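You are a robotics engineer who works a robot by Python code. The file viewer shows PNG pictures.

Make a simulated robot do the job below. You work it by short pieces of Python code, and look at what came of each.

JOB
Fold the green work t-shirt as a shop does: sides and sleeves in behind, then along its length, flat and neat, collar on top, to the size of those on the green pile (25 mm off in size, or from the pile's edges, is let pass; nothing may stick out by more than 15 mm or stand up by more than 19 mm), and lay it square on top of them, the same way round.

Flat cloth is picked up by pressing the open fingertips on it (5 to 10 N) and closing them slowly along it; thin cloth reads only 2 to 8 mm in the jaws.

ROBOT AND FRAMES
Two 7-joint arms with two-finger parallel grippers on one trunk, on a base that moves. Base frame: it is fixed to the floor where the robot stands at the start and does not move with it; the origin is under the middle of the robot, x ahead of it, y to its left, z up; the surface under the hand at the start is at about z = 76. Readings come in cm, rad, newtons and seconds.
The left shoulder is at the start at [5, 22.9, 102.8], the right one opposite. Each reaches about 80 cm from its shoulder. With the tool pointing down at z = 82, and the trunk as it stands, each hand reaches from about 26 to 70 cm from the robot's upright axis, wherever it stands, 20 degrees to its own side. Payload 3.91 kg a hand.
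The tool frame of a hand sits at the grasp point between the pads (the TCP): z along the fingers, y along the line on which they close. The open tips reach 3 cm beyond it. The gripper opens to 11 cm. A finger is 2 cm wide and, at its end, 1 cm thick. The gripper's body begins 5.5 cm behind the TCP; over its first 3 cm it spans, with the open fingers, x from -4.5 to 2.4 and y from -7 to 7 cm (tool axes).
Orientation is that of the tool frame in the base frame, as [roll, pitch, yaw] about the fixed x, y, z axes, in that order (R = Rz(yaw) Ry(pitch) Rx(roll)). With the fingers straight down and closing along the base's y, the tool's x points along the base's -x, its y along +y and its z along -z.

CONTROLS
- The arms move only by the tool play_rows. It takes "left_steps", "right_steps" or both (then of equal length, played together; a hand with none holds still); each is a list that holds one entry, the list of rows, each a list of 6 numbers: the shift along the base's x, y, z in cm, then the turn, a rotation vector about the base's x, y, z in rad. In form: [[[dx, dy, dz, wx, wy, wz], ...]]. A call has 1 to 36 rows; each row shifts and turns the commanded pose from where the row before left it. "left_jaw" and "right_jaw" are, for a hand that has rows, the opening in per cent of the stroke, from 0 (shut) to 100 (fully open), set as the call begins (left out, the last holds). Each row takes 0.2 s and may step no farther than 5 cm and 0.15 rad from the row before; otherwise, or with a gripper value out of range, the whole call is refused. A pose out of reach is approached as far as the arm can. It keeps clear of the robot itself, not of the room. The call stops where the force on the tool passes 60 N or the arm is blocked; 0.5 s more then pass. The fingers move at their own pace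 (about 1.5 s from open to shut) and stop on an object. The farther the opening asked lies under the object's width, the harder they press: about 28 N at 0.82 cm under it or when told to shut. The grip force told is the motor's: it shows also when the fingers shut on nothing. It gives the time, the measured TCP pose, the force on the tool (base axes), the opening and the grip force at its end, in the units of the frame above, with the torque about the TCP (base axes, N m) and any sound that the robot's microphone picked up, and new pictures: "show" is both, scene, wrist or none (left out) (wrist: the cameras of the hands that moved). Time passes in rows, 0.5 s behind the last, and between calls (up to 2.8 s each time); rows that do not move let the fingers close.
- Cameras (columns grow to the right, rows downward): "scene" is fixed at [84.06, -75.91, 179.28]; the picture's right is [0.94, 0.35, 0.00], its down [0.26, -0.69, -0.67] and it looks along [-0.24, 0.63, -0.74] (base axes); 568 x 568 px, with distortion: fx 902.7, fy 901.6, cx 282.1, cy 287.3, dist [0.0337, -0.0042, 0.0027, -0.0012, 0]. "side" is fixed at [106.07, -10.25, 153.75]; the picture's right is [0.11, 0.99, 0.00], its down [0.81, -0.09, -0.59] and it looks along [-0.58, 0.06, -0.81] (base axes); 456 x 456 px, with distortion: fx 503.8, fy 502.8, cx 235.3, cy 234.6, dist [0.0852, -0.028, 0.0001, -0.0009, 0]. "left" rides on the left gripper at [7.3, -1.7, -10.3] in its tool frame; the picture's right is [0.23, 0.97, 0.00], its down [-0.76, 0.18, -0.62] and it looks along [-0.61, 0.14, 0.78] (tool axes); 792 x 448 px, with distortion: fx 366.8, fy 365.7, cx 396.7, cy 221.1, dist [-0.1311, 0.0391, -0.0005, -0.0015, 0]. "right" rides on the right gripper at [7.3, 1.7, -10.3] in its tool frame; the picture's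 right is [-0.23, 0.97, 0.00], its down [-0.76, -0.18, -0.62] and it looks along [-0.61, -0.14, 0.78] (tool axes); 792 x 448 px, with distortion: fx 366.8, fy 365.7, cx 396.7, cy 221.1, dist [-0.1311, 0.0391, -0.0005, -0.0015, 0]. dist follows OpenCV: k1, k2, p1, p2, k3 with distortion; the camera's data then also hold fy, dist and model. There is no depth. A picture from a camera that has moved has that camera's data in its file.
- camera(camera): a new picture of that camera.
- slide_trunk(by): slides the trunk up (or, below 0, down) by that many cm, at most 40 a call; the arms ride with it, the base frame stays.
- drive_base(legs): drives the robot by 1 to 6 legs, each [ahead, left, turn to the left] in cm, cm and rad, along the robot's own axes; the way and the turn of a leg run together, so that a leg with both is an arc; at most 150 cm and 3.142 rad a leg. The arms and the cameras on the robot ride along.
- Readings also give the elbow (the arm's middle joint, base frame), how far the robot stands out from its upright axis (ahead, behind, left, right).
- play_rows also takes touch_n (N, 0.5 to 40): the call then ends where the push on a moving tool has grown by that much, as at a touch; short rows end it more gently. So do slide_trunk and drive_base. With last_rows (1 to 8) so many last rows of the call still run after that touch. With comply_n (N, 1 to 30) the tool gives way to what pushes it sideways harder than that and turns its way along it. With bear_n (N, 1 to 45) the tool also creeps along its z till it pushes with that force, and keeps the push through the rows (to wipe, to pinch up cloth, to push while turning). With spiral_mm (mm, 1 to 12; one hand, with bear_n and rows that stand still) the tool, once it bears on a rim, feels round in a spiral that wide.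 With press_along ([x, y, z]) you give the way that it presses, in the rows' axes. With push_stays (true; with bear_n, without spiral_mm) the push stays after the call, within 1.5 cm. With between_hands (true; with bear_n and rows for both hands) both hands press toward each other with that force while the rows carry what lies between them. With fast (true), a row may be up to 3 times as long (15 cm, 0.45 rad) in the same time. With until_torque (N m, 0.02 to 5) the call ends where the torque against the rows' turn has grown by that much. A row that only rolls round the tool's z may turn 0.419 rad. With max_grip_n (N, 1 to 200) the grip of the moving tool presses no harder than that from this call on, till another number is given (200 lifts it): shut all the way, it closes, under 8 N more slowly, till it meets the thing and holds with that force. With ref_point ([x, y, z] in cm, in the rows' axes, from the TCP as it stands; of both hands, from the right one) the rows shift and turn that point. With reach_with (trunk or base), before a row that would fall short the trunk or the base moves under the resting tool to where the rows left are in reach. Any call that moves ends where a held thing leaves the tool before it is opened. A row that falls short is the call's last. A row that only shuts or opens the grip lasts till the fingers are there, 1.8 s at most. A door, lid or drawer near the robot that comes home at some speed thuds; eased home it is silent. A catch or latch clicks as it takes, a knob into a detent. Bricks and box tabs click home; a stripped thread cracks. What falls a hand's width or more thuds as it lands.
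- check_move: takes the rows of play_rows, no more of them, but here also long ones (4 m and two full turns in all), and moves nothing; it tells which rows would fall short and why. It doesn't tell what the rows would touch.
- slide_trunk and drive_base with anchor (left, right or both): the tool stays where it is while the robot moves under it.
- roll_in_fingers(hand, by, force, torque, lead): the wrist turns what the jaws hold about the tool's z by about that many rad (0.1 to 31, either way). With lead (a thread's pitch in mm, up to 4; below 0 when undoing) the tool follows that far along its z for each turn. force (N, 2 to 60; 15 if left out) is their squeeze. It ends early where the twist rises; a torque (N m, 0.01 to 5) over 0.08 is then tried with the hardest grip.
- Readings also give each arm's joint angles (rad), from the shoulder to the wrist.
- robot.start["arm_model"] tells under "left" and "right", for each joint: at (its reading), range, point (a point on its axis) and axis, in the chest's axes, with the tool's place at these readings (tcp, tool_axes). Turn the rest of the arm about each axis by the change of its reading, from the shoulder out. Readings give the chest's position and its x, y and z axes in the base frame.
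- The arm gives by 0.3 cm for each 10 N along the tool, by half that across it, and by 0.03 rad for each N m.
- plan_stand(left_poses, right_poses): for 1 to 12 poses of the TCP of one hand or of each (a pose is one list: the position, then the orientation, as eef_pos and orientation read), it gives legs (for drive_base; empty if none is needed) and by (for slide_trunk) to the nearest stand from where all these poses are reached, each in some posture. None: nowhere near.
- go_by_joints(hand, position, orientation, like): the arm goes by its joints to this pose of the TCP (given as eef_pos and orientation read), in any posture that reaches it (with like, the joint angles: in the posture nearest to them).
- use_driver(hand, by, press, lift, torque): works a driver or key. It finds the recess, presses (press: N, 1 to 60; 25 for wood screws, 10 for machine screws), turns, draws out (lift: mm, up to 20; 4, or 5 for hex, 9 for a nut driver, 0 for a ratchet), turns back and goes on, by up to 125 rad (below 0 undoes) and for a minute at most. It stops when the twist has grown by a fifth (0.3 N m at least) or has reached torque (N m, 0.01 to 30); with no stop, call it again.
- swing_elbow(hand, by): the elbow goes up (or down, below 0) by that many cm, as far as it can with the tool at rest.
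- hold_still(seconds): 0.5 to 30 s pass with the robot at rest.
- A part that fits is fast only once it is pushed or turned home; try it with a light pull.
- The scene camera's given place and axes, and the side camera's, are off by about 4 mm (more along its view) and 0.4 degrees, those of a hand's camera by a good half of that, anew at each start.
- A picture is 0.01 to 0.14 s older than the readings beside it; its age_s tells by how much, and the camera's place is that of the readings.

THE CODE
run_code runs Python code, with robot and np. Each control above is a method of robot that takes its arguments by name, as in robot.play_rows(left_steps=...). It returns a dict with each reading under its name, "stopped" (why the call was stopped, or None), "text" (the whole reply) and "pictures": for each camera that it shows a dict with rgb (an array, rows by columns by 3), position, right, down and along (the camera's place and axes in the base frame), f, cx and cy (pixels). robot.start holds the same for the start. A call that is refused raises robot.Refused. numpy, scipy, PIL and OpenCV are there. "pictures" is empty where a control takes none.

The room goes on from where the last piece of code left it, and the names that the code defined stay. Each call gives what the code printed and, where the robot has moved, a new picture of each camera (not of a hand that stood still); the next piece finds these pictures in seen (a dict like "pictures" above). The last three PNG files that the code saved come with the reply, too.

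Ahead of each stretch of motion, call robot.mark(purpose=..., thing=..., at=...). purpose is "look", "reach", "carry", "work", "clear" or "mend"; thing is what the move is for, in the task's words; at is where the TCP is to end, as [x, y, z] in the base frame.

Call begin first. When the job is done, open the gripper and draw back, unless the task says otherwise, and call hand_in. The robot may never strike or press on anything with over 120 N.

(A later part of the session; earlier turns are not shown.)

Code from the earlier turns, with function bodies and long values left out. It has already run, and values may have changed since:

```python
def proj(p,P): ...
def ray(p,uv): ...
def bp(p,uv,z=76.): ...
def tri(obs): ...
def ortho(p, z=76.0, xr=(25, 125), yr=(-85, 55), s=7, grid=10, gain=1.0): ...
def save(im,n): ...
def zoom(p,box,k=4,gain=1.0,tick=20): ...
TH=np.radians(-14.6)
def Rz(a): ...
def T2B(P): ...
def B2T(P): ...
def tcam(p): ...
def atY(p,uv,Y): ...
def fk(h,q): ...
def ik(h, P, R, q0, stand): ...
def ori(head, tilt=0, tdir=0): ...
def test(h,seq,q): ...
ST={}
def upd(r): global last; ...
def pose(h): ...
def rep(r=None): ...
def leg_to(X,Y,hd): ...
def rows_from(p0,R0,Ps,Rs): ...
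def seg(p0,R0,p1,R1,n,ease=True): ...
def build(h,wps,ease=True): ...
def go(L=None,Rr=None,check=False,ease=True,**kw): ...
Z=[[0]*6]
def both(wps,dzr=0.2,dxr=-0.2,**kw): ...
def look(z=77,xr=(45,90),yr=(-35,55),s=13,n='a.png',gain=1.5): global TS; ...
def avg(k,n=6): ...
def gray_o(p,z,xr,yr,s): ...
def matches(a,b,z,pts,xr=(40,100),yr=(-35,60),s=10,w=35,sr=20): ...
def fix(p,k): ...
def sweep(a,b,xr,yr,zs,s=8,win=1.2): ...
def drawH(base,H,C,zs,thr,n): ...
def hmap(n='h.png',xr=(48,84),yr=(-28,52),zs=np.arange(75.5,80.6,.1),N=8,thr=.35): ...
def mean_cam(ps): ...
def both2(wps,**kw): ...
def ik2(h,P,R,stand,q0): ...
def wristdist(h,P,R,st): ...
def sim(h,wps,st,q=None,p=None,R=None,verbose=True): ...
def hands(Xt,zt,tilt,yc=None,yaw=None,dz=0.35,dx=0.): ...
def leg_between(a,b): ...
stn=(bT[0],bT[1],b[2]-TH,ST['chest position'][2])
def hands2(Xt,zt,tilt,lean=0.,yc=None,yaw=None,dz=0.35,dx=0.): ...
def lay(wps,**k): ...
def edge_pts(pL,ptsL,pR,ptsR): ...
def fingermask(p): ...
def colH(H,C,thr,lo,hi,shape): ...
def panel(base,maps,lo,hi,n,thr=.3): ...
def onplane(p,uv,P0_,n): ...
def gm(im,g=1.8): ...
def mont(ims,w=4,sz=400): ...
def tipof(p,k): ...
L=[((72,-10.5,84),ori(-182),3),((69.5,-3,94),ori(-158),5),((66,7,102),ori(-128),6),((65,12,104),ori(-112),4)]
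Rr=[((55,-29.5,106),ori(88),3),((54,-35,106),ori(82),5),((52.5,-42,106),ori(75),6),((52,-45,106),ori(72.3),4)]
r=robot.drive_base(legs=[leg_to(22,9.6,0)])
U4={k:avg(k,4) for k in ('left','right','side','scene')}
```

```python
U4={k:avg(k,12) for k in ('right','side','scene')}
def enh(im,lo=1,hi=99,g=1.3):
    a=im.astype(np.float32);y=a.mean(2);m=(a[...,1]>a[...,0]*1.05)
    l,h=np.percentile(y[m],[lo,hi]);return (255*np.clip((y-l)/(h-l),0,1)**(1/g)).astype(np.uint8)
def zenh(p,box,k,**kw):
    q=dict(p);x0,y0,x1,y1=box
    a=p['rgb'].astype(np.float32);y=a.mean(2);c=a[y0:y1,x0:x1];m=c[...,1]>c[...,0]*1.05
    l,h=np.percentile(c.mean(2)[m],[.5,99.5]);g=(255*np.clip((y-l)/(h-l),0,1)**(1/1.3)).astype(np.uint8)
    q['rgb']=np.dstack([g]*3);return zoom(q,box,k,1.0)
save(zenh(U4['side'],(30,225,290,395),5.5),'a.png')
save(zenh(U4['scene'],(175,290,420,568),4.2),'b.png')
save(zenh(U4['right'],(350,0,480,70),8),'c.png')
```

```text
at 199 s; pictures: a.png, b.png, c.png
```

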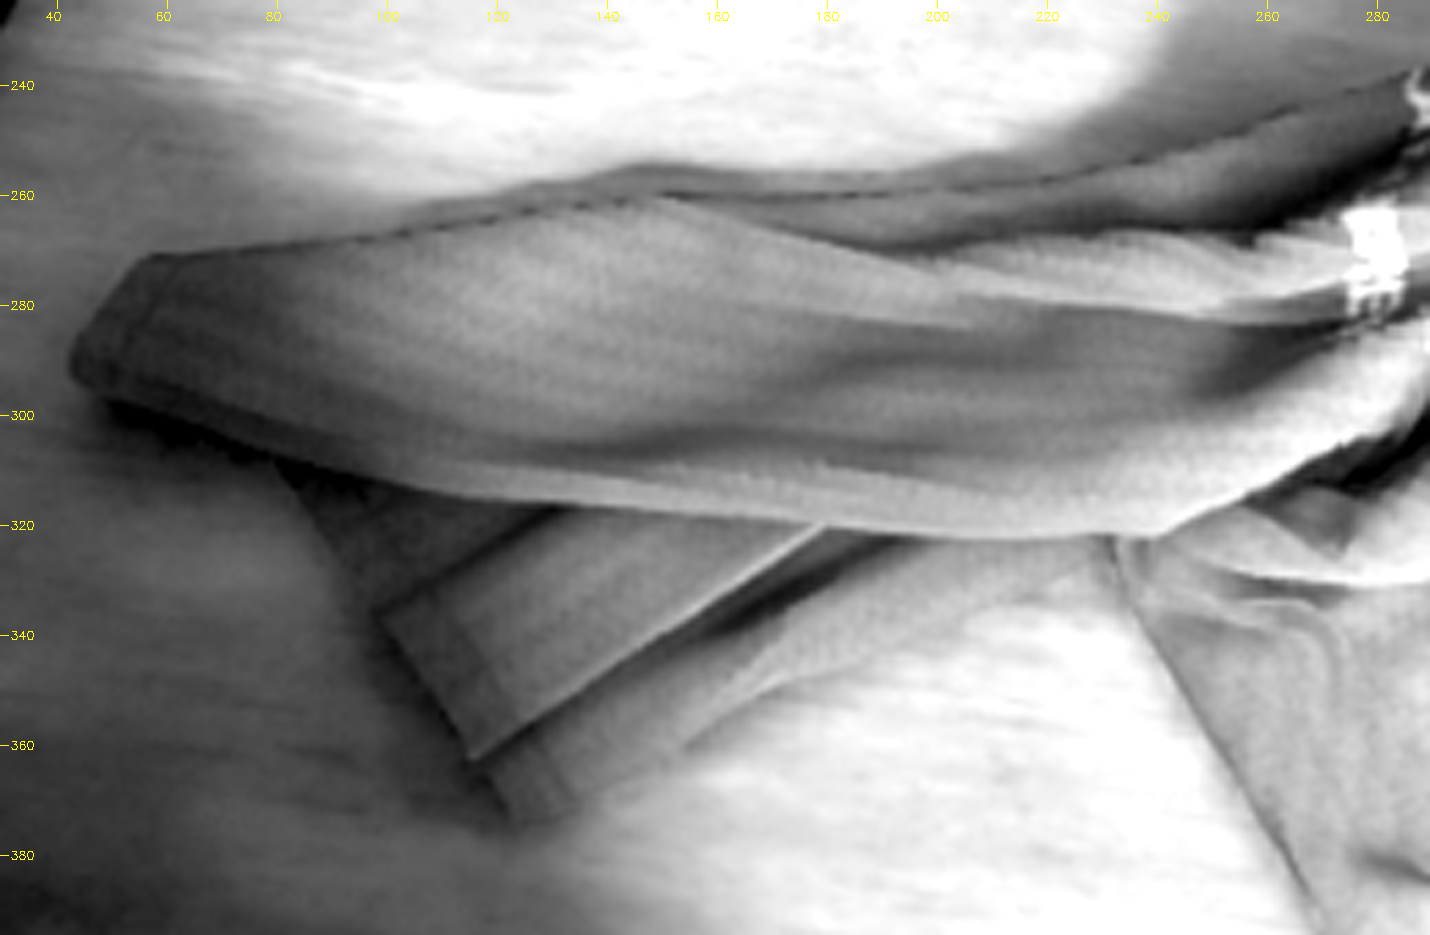

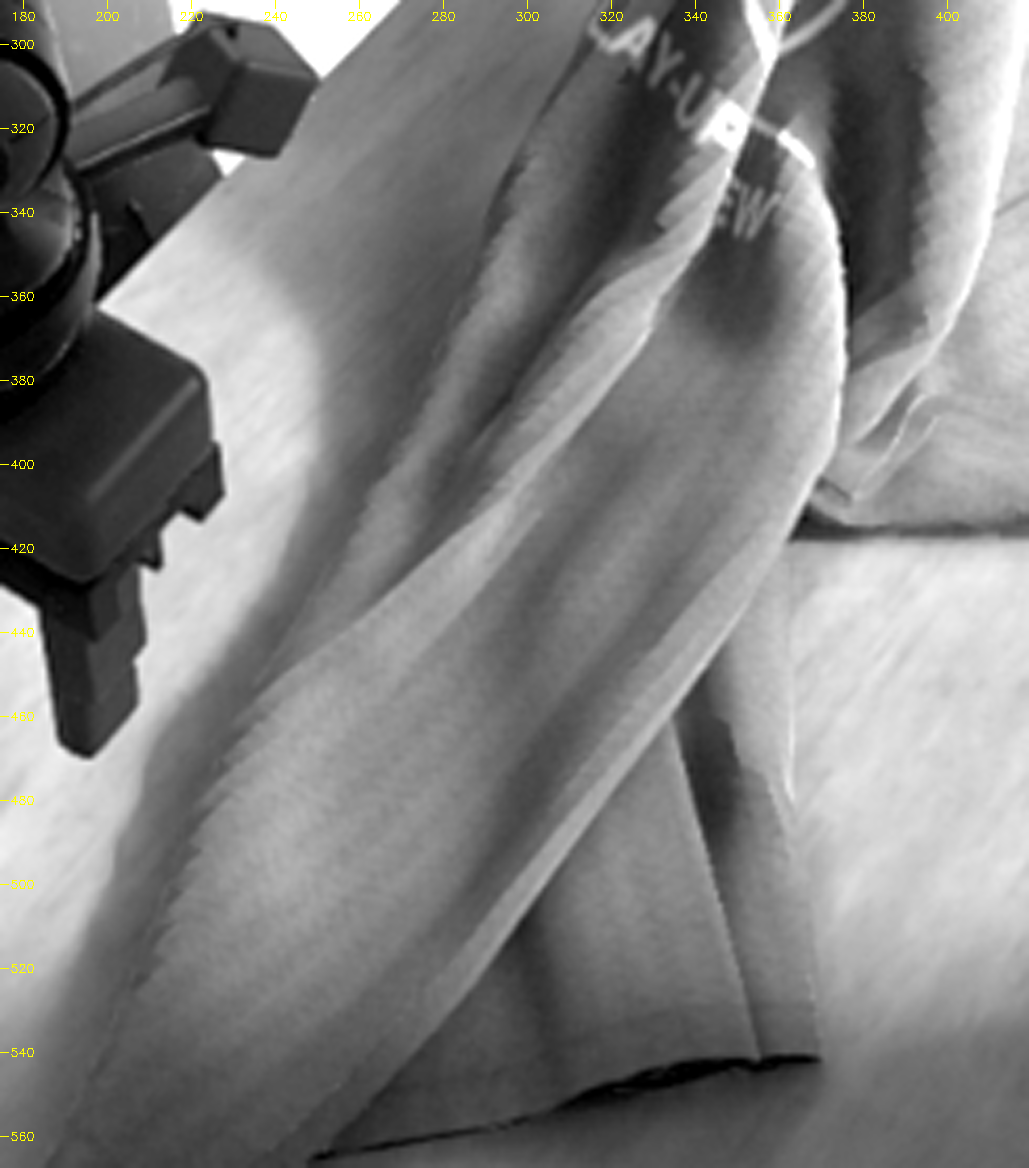

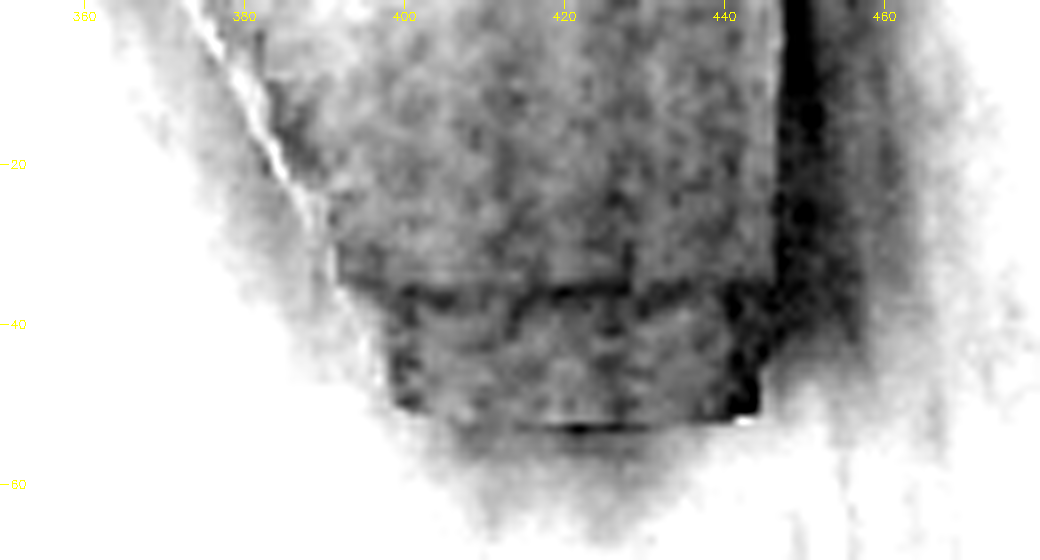

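```python
b=ST['robot x, y, heading'];bT=B2T([b[0],b[1],0]);stn=(bT[0],bT[1],b[2]-TH,ST['chest position'][2])
print(bp(U4['side'],[(42,293),(57,272),(80,308),(283,405),(365,357),(124,373)],77))
print(tri([(U4['side'],(42,292)),(U4['right'],(444,52))]),tri([(U4['side'],(56,272)),(U4['right'],(399,51))]))
L=[((54.5,40.6,98),ori(-95),4),((50,42.4,89.5),ori(-95),5),((47.4,43.6,80.6),ori(-95),5)]
Rr=[((63,-18,101),ori(86),4),((62.7,-17,94),ori(78),5),((62.5,-17,88),ori(72),5)]
r=go(L,Rr,check=True);sim('left',L,stn);sim('right',Rr,stn)
if 'every row is in reach' in r['text']:
    robot.mark(purpose="mend",thing="green t-shirt",at=T2B([47.4,43.6,80.6]).tolist())
    r=go(L,Rr)
    U5={k:avg(k,6) for k in ('left','right','side','scene')}
    save(ortho(U5['side'],z=77,xr=(40,92),yr=(-30,54),s=15,grid=5,gain=1.6),'a.png');save(gm(U5['right']['rgb'],2.0),'b.png')
    save(ortho(fix(U5['scene'],'scene'),z=77,xr=(40,92),yr=(-30,54),s=15,grid=5,gain=1.6),'c.png')
```

```text
[[ 67.34 -22.16  77.  ]
 [ 62.94 -21.15  77.  ]
 [ 69.24 -14.87  77.  ]
 [ 80.52  20.44  77.  ]
 [ 71.1   32.63  77.  ]
 [ 79.14  -4.46  77.  ]]
(array([ 67.69, -21.76,  78.04]), [array([-0.4,  0.1]), array([-0.3, -0.5])]) (array([ 63.38, -20.86,  77.8 ]), [array([ 0.4, -0. ]), array([0.4, 0.6])])
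every row is in reach
left [54.5 40.6 98. ] err 0.0 [ 1.45  1.38 -1.63  2.27 -1.7   1.45 -0.76] elb [ 34.  63. 121.]
left [50.  42.4 89.5] err 0.0 [ 1.26  1.47 -1.79  2.3  -1.97  1.2  -0.75] elb [ 31.  63. 120.]
left [47.4 43.6 80.6] err 0.0 [ 1.08  1.39 -1.93  2.16 -2.2   0.96 -0.67] elb [ 33.  63. 118.]
right [ 63. -18. 101.] err 0.0 [ 1.4   1.1  -1.44  1.99 -1.65  1.59 -0.61] elb [ 43. -40. 120.]
right [ 62.7 -17.   94. ] err 0.0 [ 1.28  1.06 -1.51  1.96 -1.78  1.45 -0.45] elb [ 43. -39. 117.]
right [ 62.5 -17.   88. ] err 0.0 [ 1.17  1.02 -1.56  1.89 -1.88  1.32 -0.35] elb [ 43. -39. 115.]
stopped: None  t 202.3
left T [47.4  43.37 80.6 ] z [-0.  0. -1.] x [-0.09 -1.   -0.  ] F [-0.32  0.02  0.4 ] w 0.52 gf 17.3 elb [ 33.  62. 118.] q [ 1.01  1.4  -1.86  2.16 -2.21  0.97 -0.68]
right T [ 62.48 -17.13  87.9 ] z [ 0.  0. -1.] x [0.31 0.95 0.  ] F [ 0.22 -0.05  0.5 ] w 4.96 gf 0.1 elb [ 43. -39. 115.] q [ 1.17  1.03 -1.57  1.9  -1.88  1.31 -0.34]
base T [21.76  9.54] head 0.0 chest [23.58, 3.54, 121.91] out [47.0, 30.0, 60.0, 54.0]
at 203 s; pictures: scene, right, left, side, a.png, b.png, c.png
```

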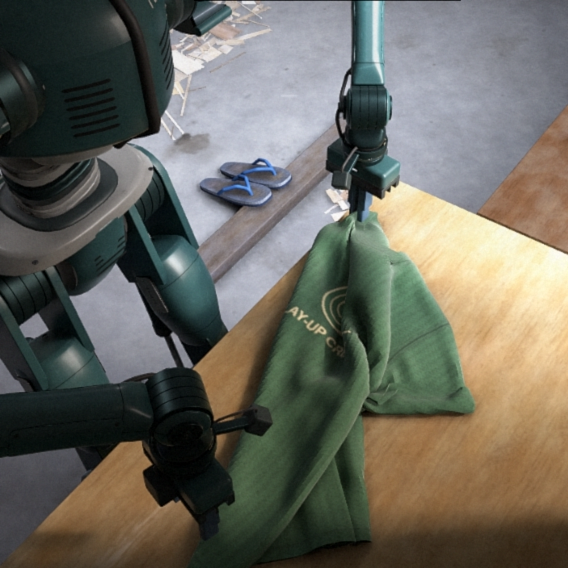

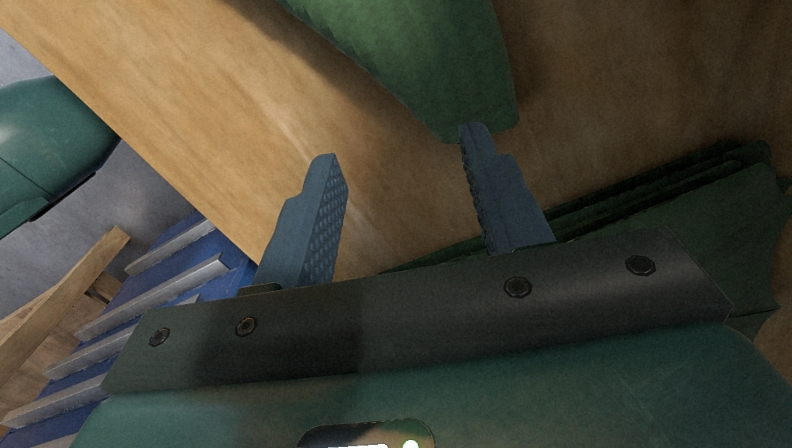

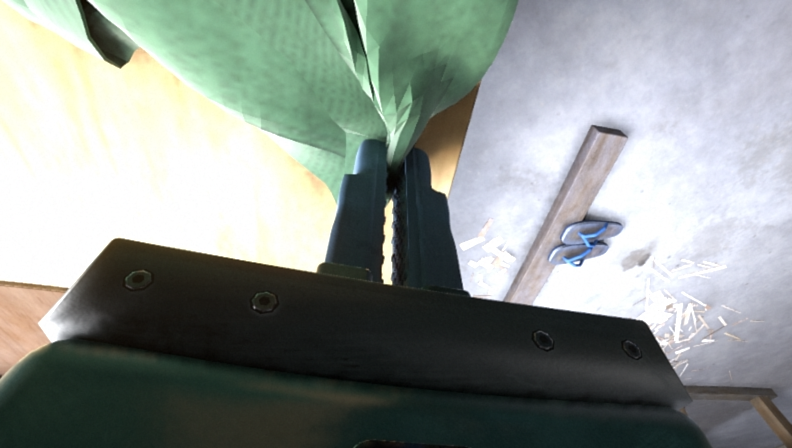

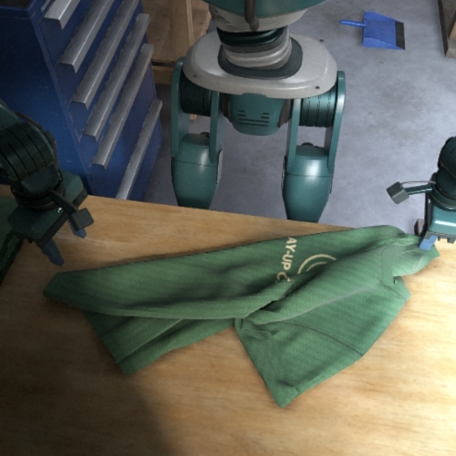

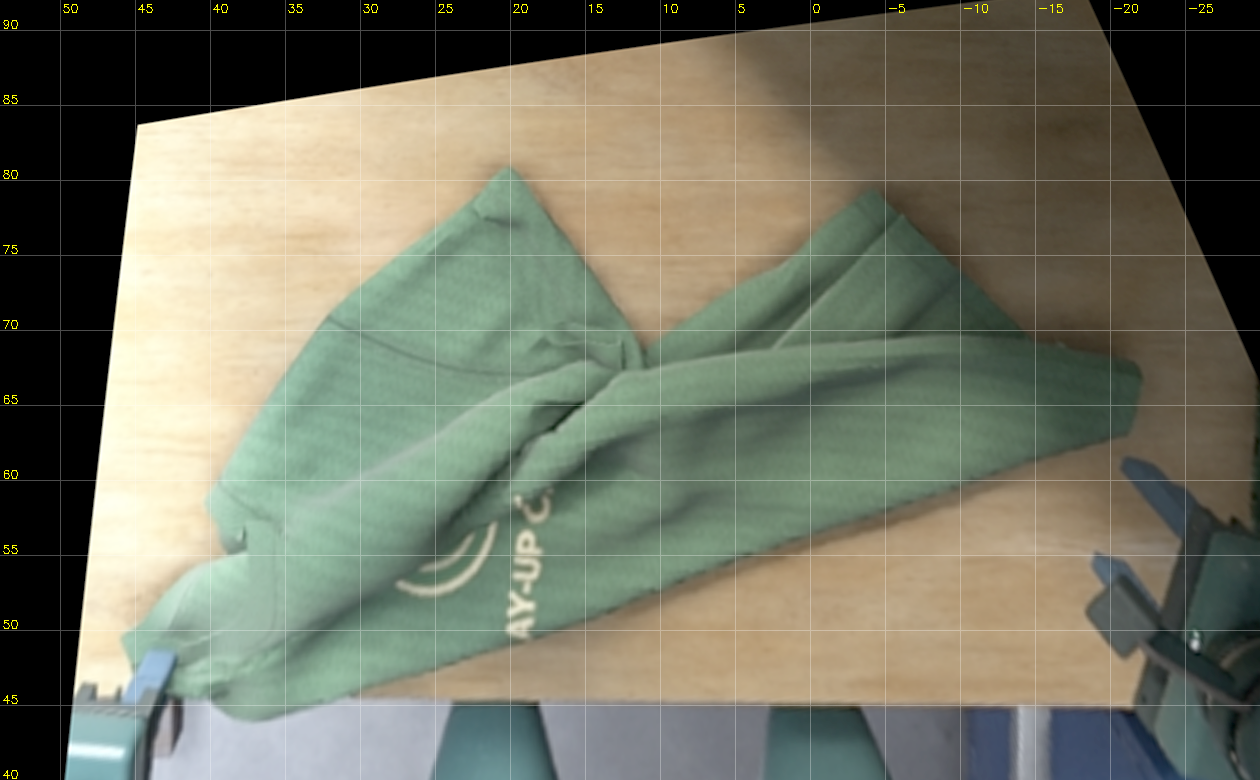

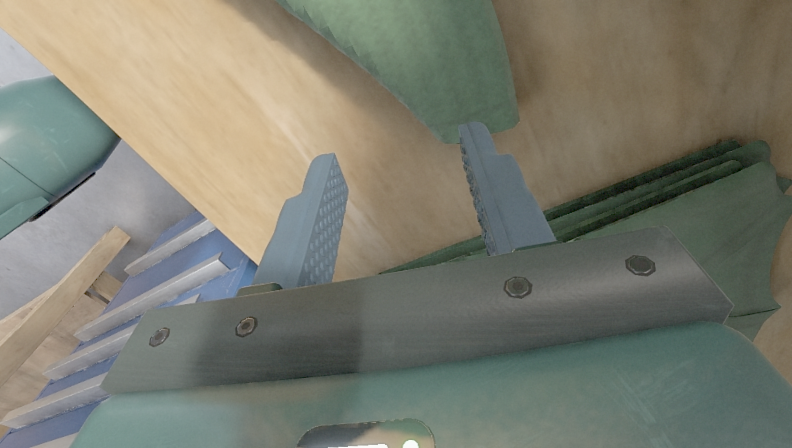

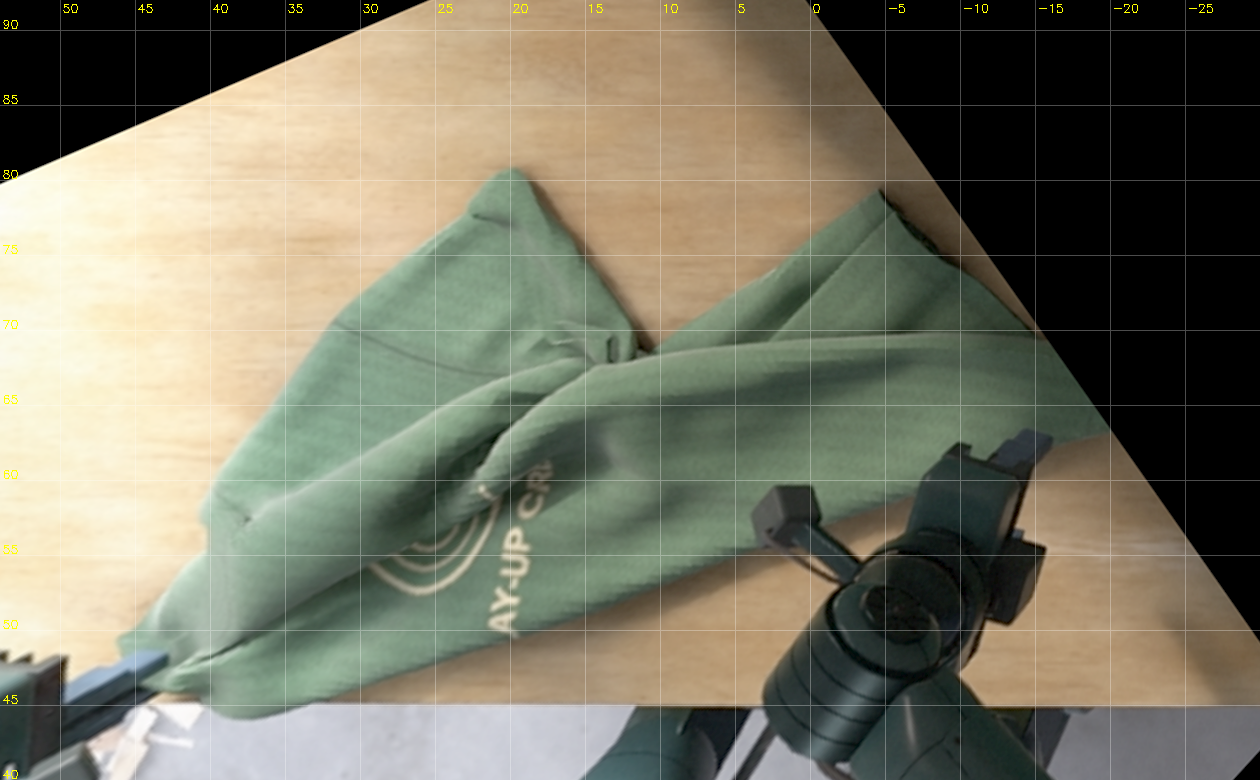

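```python
L=[((47.4,43.4,80.7),ori(-95),3),((48.2,43.2,87),ori(-95),3),((56,39.5,90),ori(-99),3),((63.2,36.2,86),ori(-103.5),4)]
Rr=[((62.9,-17.4,87.7),ori(73),3),((64,-18.2,87),ori(75),3),((65.3,-19.2,86),ori(77),3),((66.4,-20.0,84.5),ori(79),4)]
r=go(L,Rr,check=True)
if 'every row is in reach' in r['text']:
    robot.mark(purpose="mend",thing="green t-shirt",at=T2B([63.2,36.2,86]).tolist())
    r=go(L,Rr,left_jaw=40,right_jaw=37)
    U6={k:avg(k,6) for k in ('left','right','side','scene')}
    save(ortho(U6['left'],z=76.5,xr=(52,78),yr=(26,48),s=32,grid=2,gain=1.4),'a.png')
    save(ortho(U6['right'],z=77.9,xr=(56,76),yr=(-28,-10),s=40,grid=1,gain=2.0),'b.png')
    save(ortho(U6['side'],z=77,xr=(40,92),yr=(-30,54),s=15,grid=5,gain=1.6),'c.png')
```

```text
every row is in reach
stopped: None  t 205.9
left T [63.26 36.26 86.03] z [ 0.  0. -1.] x [-0.23 -0.97 -0.  ] F [-0.53  0.07  0.3 ] w 4.42 gf 0.0 elb [ 45.  57. 116.] q [ 1.28  0.99 -1.75  1.84 -1.86  1.21 -0.88]
right T [ 66.38 -20.    84.5 ] z [-0.  0. -1.] x [ 0.2   0.98 -0.  ] F [0.  0.  0.5] w 4.04 gf 0.0 elb [ 45. -38. 114.] q [ 1.14  0.96 -1.58  1.67 -1.86  1.24 -0.62]
base T [21.75  9.55] head 0.0 chest [23.56, 3.55, 121.86] out [50.0, 30.0, 54.0, 53.0]
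at 206 s; pictures: scene, right, left, side, a.png, b.png, c.png
```

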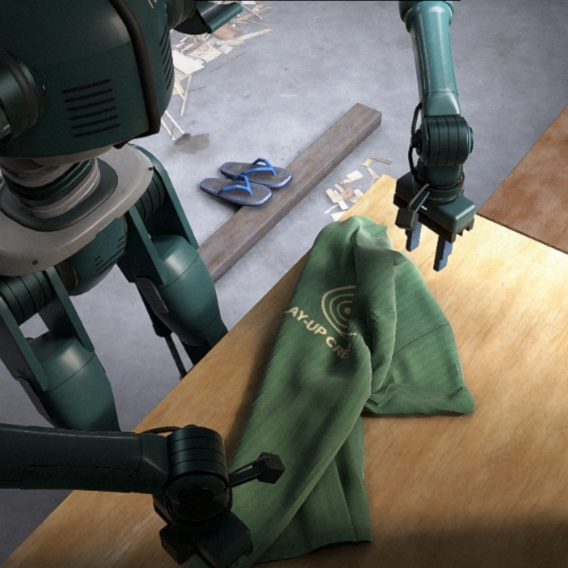

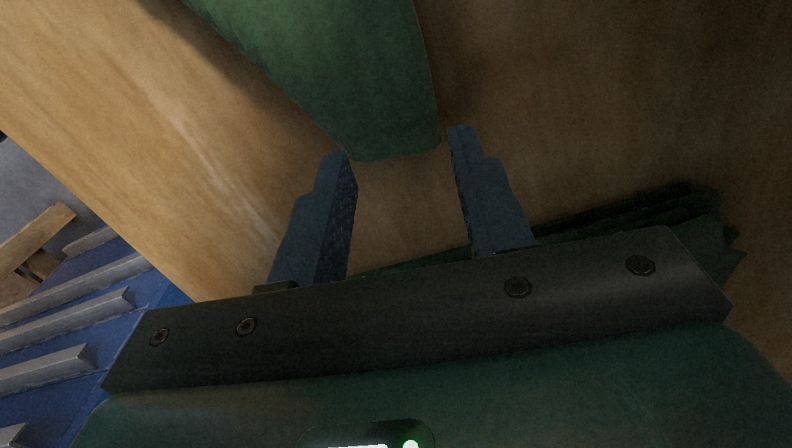

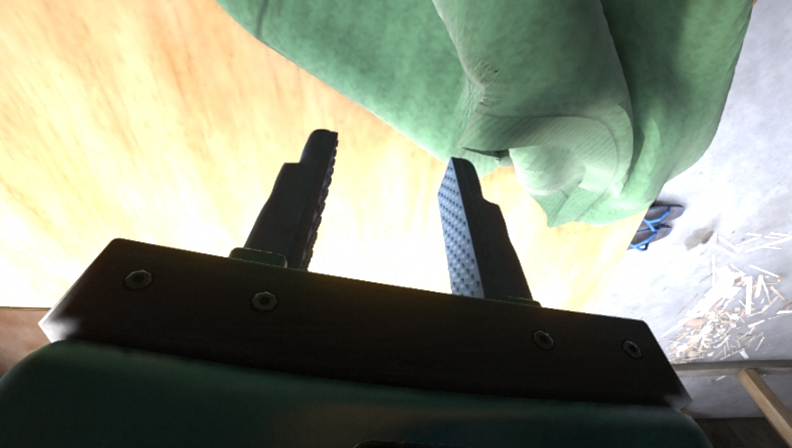

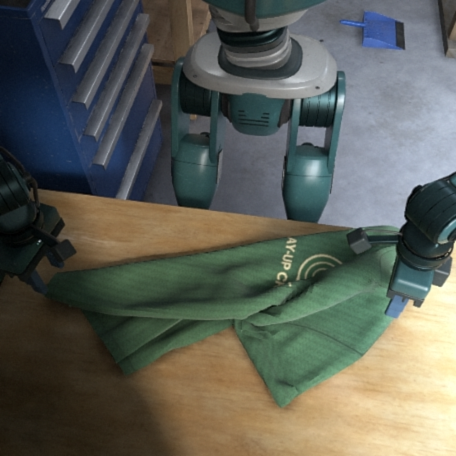

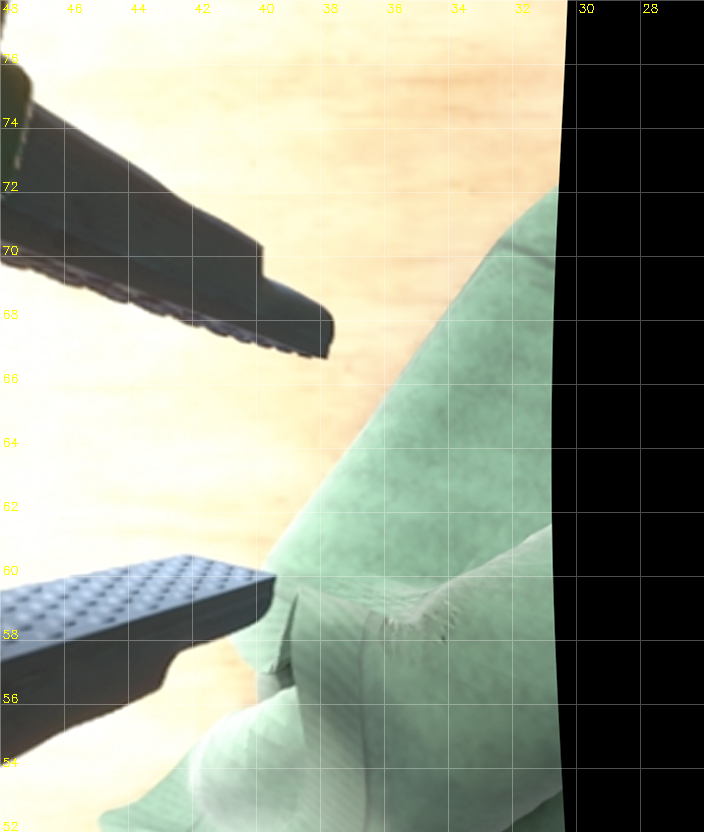

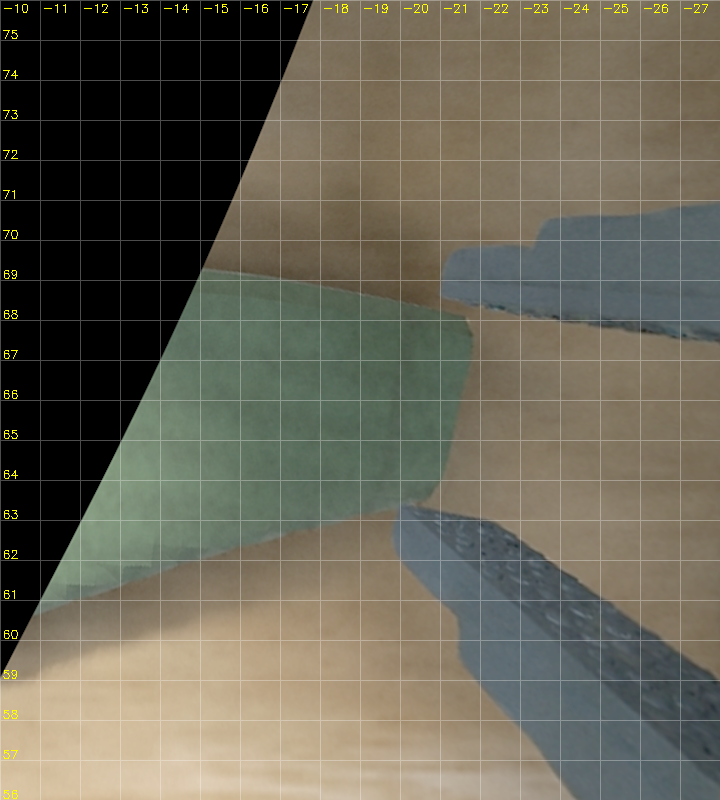

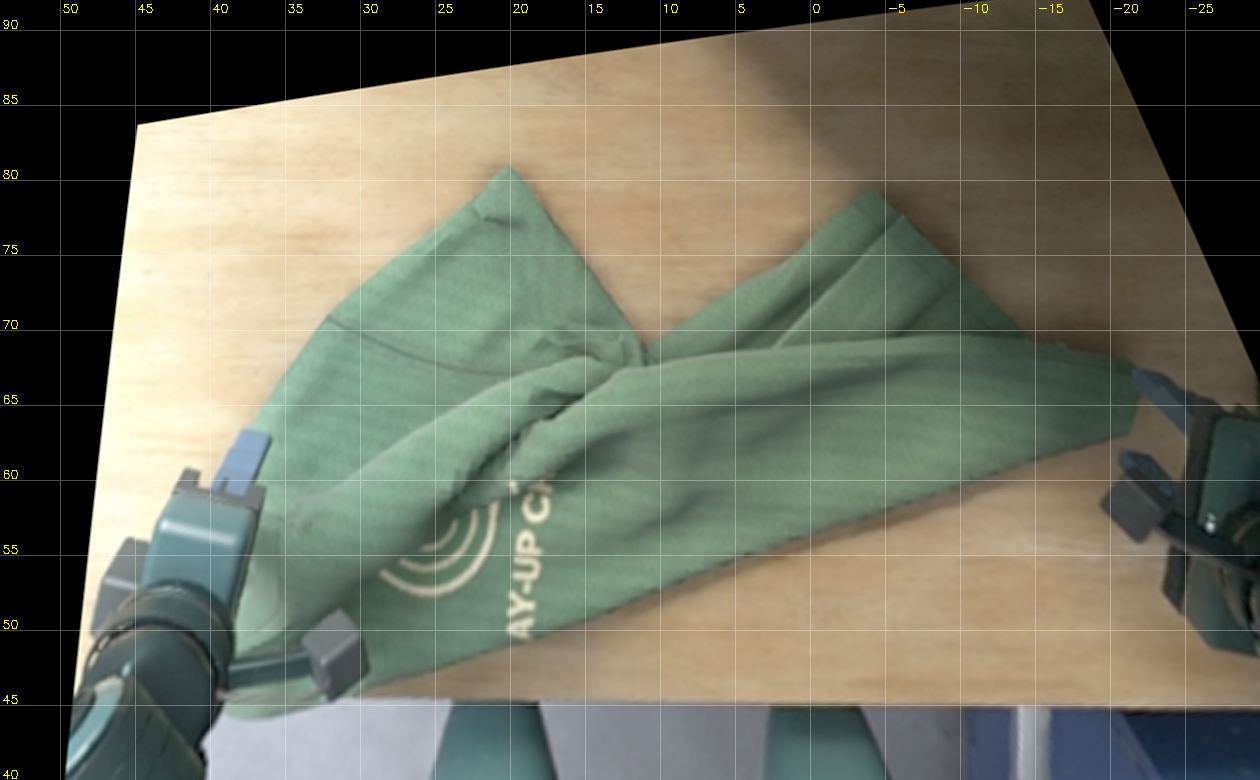

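```python
robot.mark(purpose="mend",thing="green t-shirt",at=T2B([63.15,35.2,79]).tolist())
PLs,PRs=(63.15,35.2),(67.05,-20.4)
r=go([((*PLs,80.8),ori(-105),4)],[((*PRs,81.9),ori(79),4)])
r=go([((*PLs,78.2),ori(-105),5)],[((*PRs,79.2),ori(79),5)],touch_n=3,ease=False)
r=robot.play_rows(left_steps=[Z*5],right_steps=[Z*5],bear_n=7);rep(r)
save(np.hstack([zoom(avg(k,3),(250,40,540,260),2.5,2.0) for k in ('left','right')]),'a.png')
```

```text
stopped: None  t 207.1
left T [63.08 35.25 80.74] z [-0. -0. -1.] x [-0.26 -0.96  0.  ] F [-0.75  0.11  0.4 ] w 4.42 gf 0.1 elb [ 46.  56. 114.] q [ 1.18  0.91 -1.78  1.73 -1.92  1.11 -0.91]
right T [ 67.09 -20.39  81.94] z [ 0.   -0.01 -1.  ] x [ 0.19  0.98 -0.01] F [-0.02 -0.32  0.4 ] w 4.04 gf 0.1 elb [ 45. -37. 113.] q [ 1.1   0.93 -1.59  1.58 -1.88  1.19 -0.66]
base T [21.76  9.54] head 0.0 chest [23.57, 3.54, 121.86] out [51.0, 30.0, 53.0, 52.0]
stopped: stopped in row 5 (left hand): the force on the tool changed by as much as was asked; the commanded pose now lies on the row's line, as far along as the tool got  t 208.9
left T [63.15 35.16 79.33] z [-0.  0. -1.] x [-0.26 -0.96 -0.  ] F [-0.09 -0.44  2.5 ] w 3.98 gf 0.0 elb [ 46.  55. 113.] q [ 1.15  0.88 -1.78  1.7  -1.94  1.09 -0.91]
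right T [ 67.08 -20.41  80.31] z [-0.  0. -1.] x [0.19 0.98 0.  ] F [-0.1  -0.03  0.8 ] w 4.04 gf 0.1 elb [ 45. -37. 112.] q [ 1.07  0.9  -1.59  1.54 -1.88  1.16 -0.68]
base T [21.76  9.54] head 0.0 chest [23.53, 3.54, 121.86] out [51.0, 30.0, 52.0, 52.0]
stopped: None  t 210.5
left T [63.14 35.15 79.24] z [-0.    0.01 -1.  ] x [-0.25 -0.97 -0.  ] F [0.02 0.32 6.2 ] w 4.42 gf 0.1 elb [ 46.  55. 113.] q [ 1.15  0.88 -1.78  1.69 -1.94  1.09 -0.9 ]
right T [ 67.07 -20.34  79.94] z [-0.  0. -1.] x [0.19 0.98 0.  ] F [ 0.13 -0.48  6.5 ] w 4.04 gf 0.0 elb [ 45. -36. 112.] q [ 1.07  0.9  -1.59  1.52 -1.88  1.15 -0.68]
base T [21.76  9.54] head 0.0 chest [23.51, 3.58, 121.86] out [51.0, 30.0, 52.0, 52.0]
at 211 s; pictures: scene, right, left, side, a.png
```

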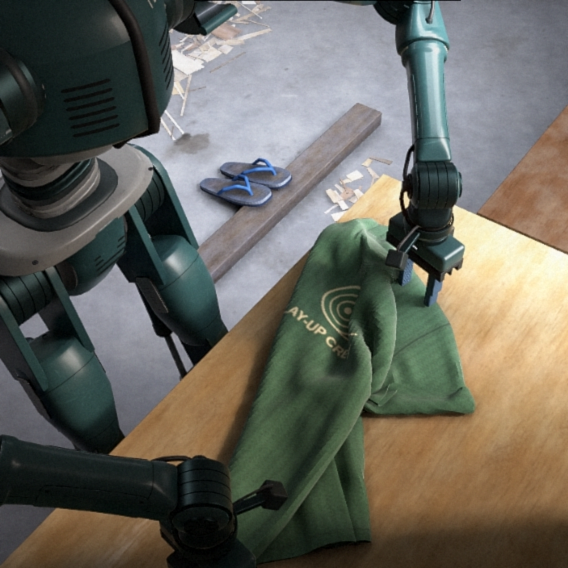

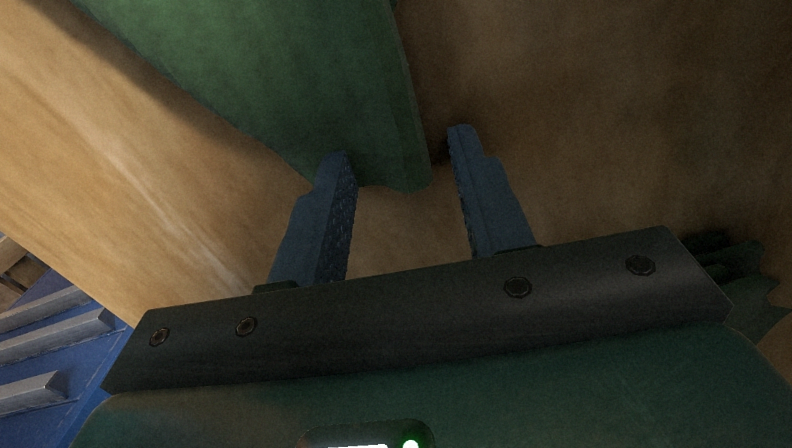

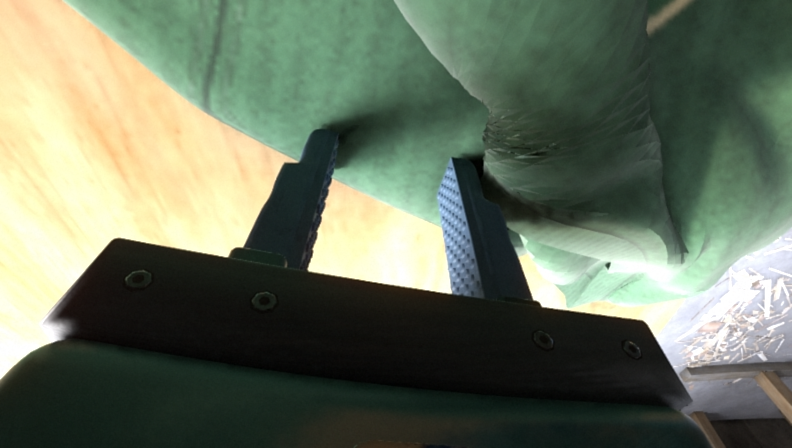

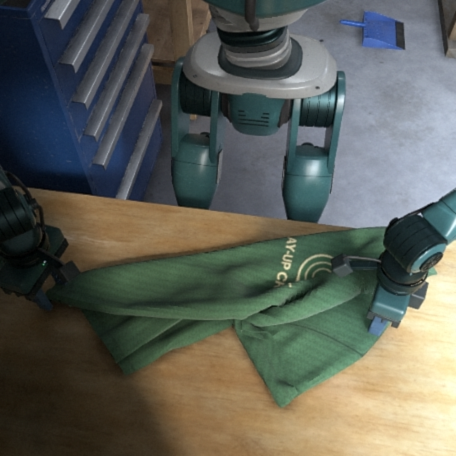

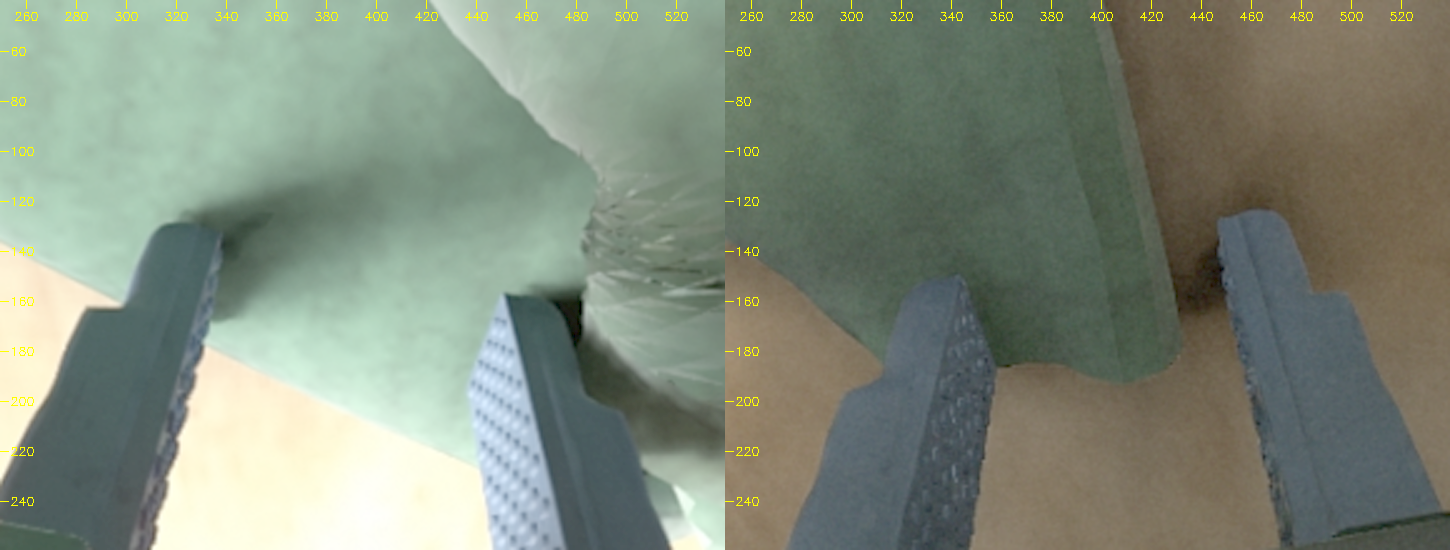

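```python
ims=[]
for jl,jr in ((28,26),(17,16)):
    r=robot.play_rows(left_steps=[Z*3],right_steps=[Z*3],bear_n=7,left_jaw=jl,right_jaw=jr);upd(r)
    for h in('left','right'):print(h,pose(h)[0],ST[h+'_grip_width'],ST[h+'_gripper_force'],B2T(ST[h+'_force']))
    ims.append(np.hstack([zoom(tcam(robot.camera(camera=k)['pictures'][k]),(270,50,520,240),2.6,2.0) for k in ('left','right')]))
save(np.vstack(ims),'a.png')
```

```text
left [63.02 35.18 79.25] 3.08 0.9 [-2.06 -0.43  7.6 ]
right [ 67.   -20.34  79.91] 2.88 1.2 [-1.29  0.18  6.7 ]
left [63.03 35.18 79.26] 1.88 1.2 [-2.06 -0.02  7.2 ]
right [ 66.99 -20.33  79.92] 1.7 1.1 [-1.31  0.28  6.7 ]
at 214 s; pictures: scene, right, left, side, a.png
```

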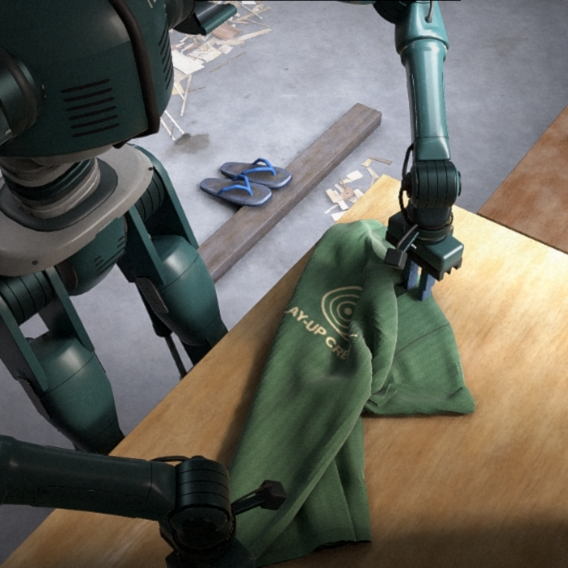

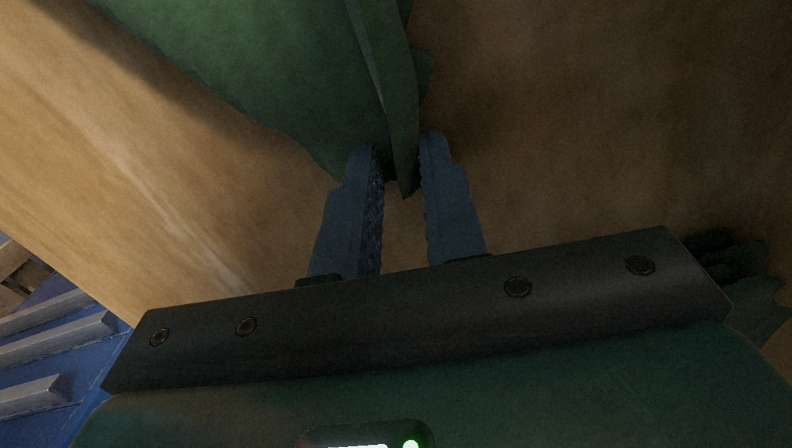

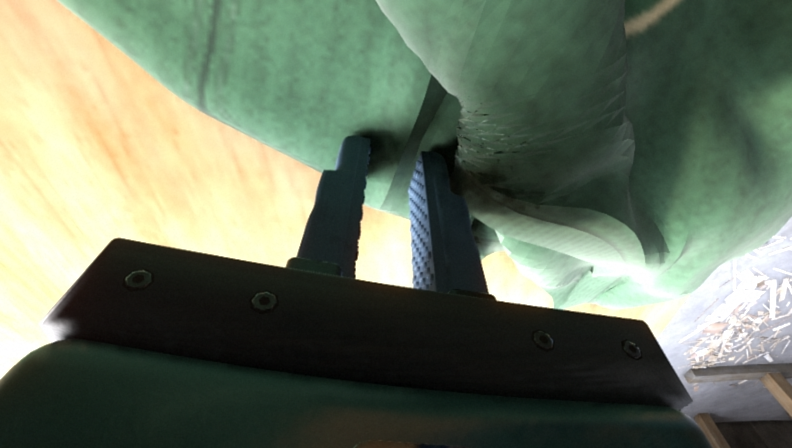

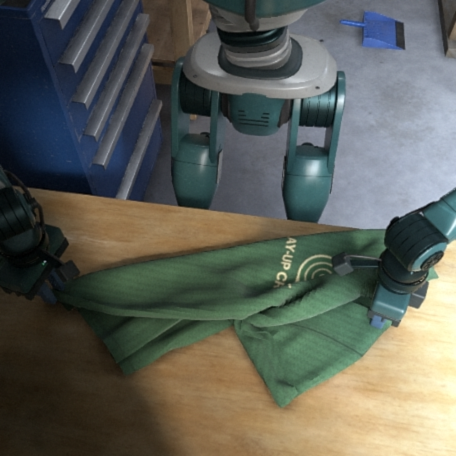

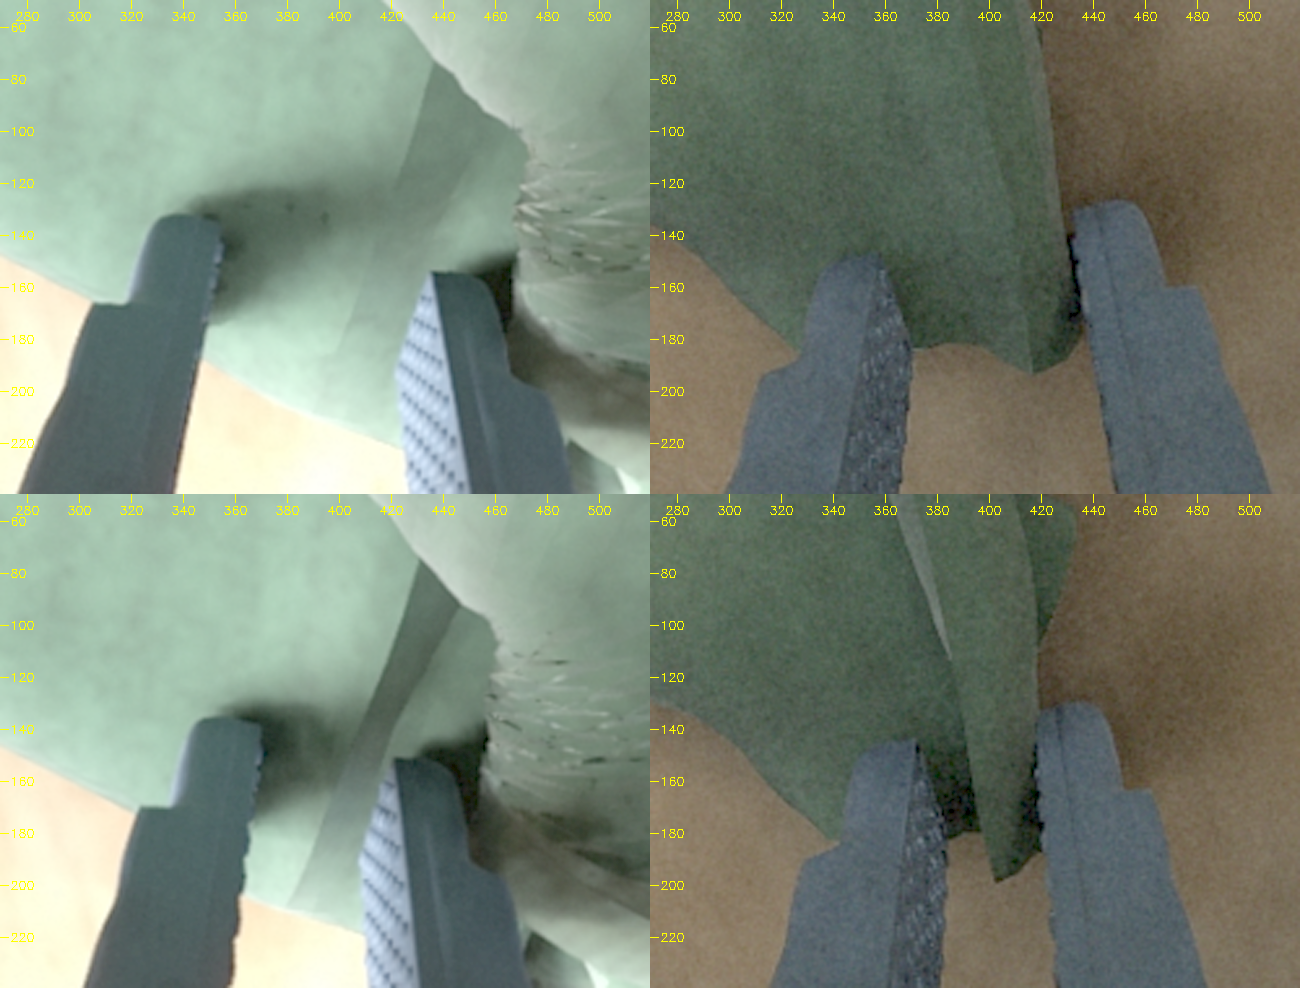

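```python
rows=build('left',[((63.92,34.94,79.12),ori(-105,5,165),2)],False)+Z*3
r=robot.play_rows(left_steps=[rows],right_steps=[Z*5],bear_n=7,left_jaw=29,right_jaw=0);rep(r)
ims=[zoom(tcam(robot.camera(camera='left')['pictures']['left']),(270,50,520,240),2.6,1.6)]
r=robot.play_rows(left_steps=[Z*3],bear_n=7,left_jaw=16);upd(r)
for h in('left','right'):print(h,pose(h)[0],ST[h+'_grip_width'],ST[h+'_gripper_force'],B2T(ST[h+'_force']))
ims.append(zoom(tcam(robot.camera(camera='left')['pictures']['left']),(270,50,520,240),2.6,1.6))
save(np.hstack(ims),'a.png')
```

```text
stopped: None  t 216.2
left T [63.96 34.97 79.13] z [-0.08  0.02 -1.  ] x [-0.26 -0.97  0.  ] F [-2.85  1.01  7.6 ] w 3.16 gf 0.1 elb [ 47.  54. 112.] q [ 1.16  0.82 -1.77  1.59 -1.84  1.16 -0.98]
right T [ 67.08 -20.32  79.96] z [ 0.    0.01 -1.  ] x [0.19 0.98 0.01] F [-0.49  0.7   6.8 ] w 0.74 gf 8.7 elb [ 45. -37. 112.] q [ 1.06  0.9  -1.59  1.53 -1.89  1.15 -0.67]
base T [21.75  9.55] head 0.0 chest [23.47, 3.59, 121.85] out [51.0, 30.0, 51.0, 52.0]
left [63.98 34.97 79.11] 1.64 1.3 [-0.81  0.72  6.9 ]
right [ 67.09 -20.33  79.96] 0.74 9.2 [-0.71  0.74  7.  ]
at 219 s; pictures: scene, right, left, side, a.png
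```

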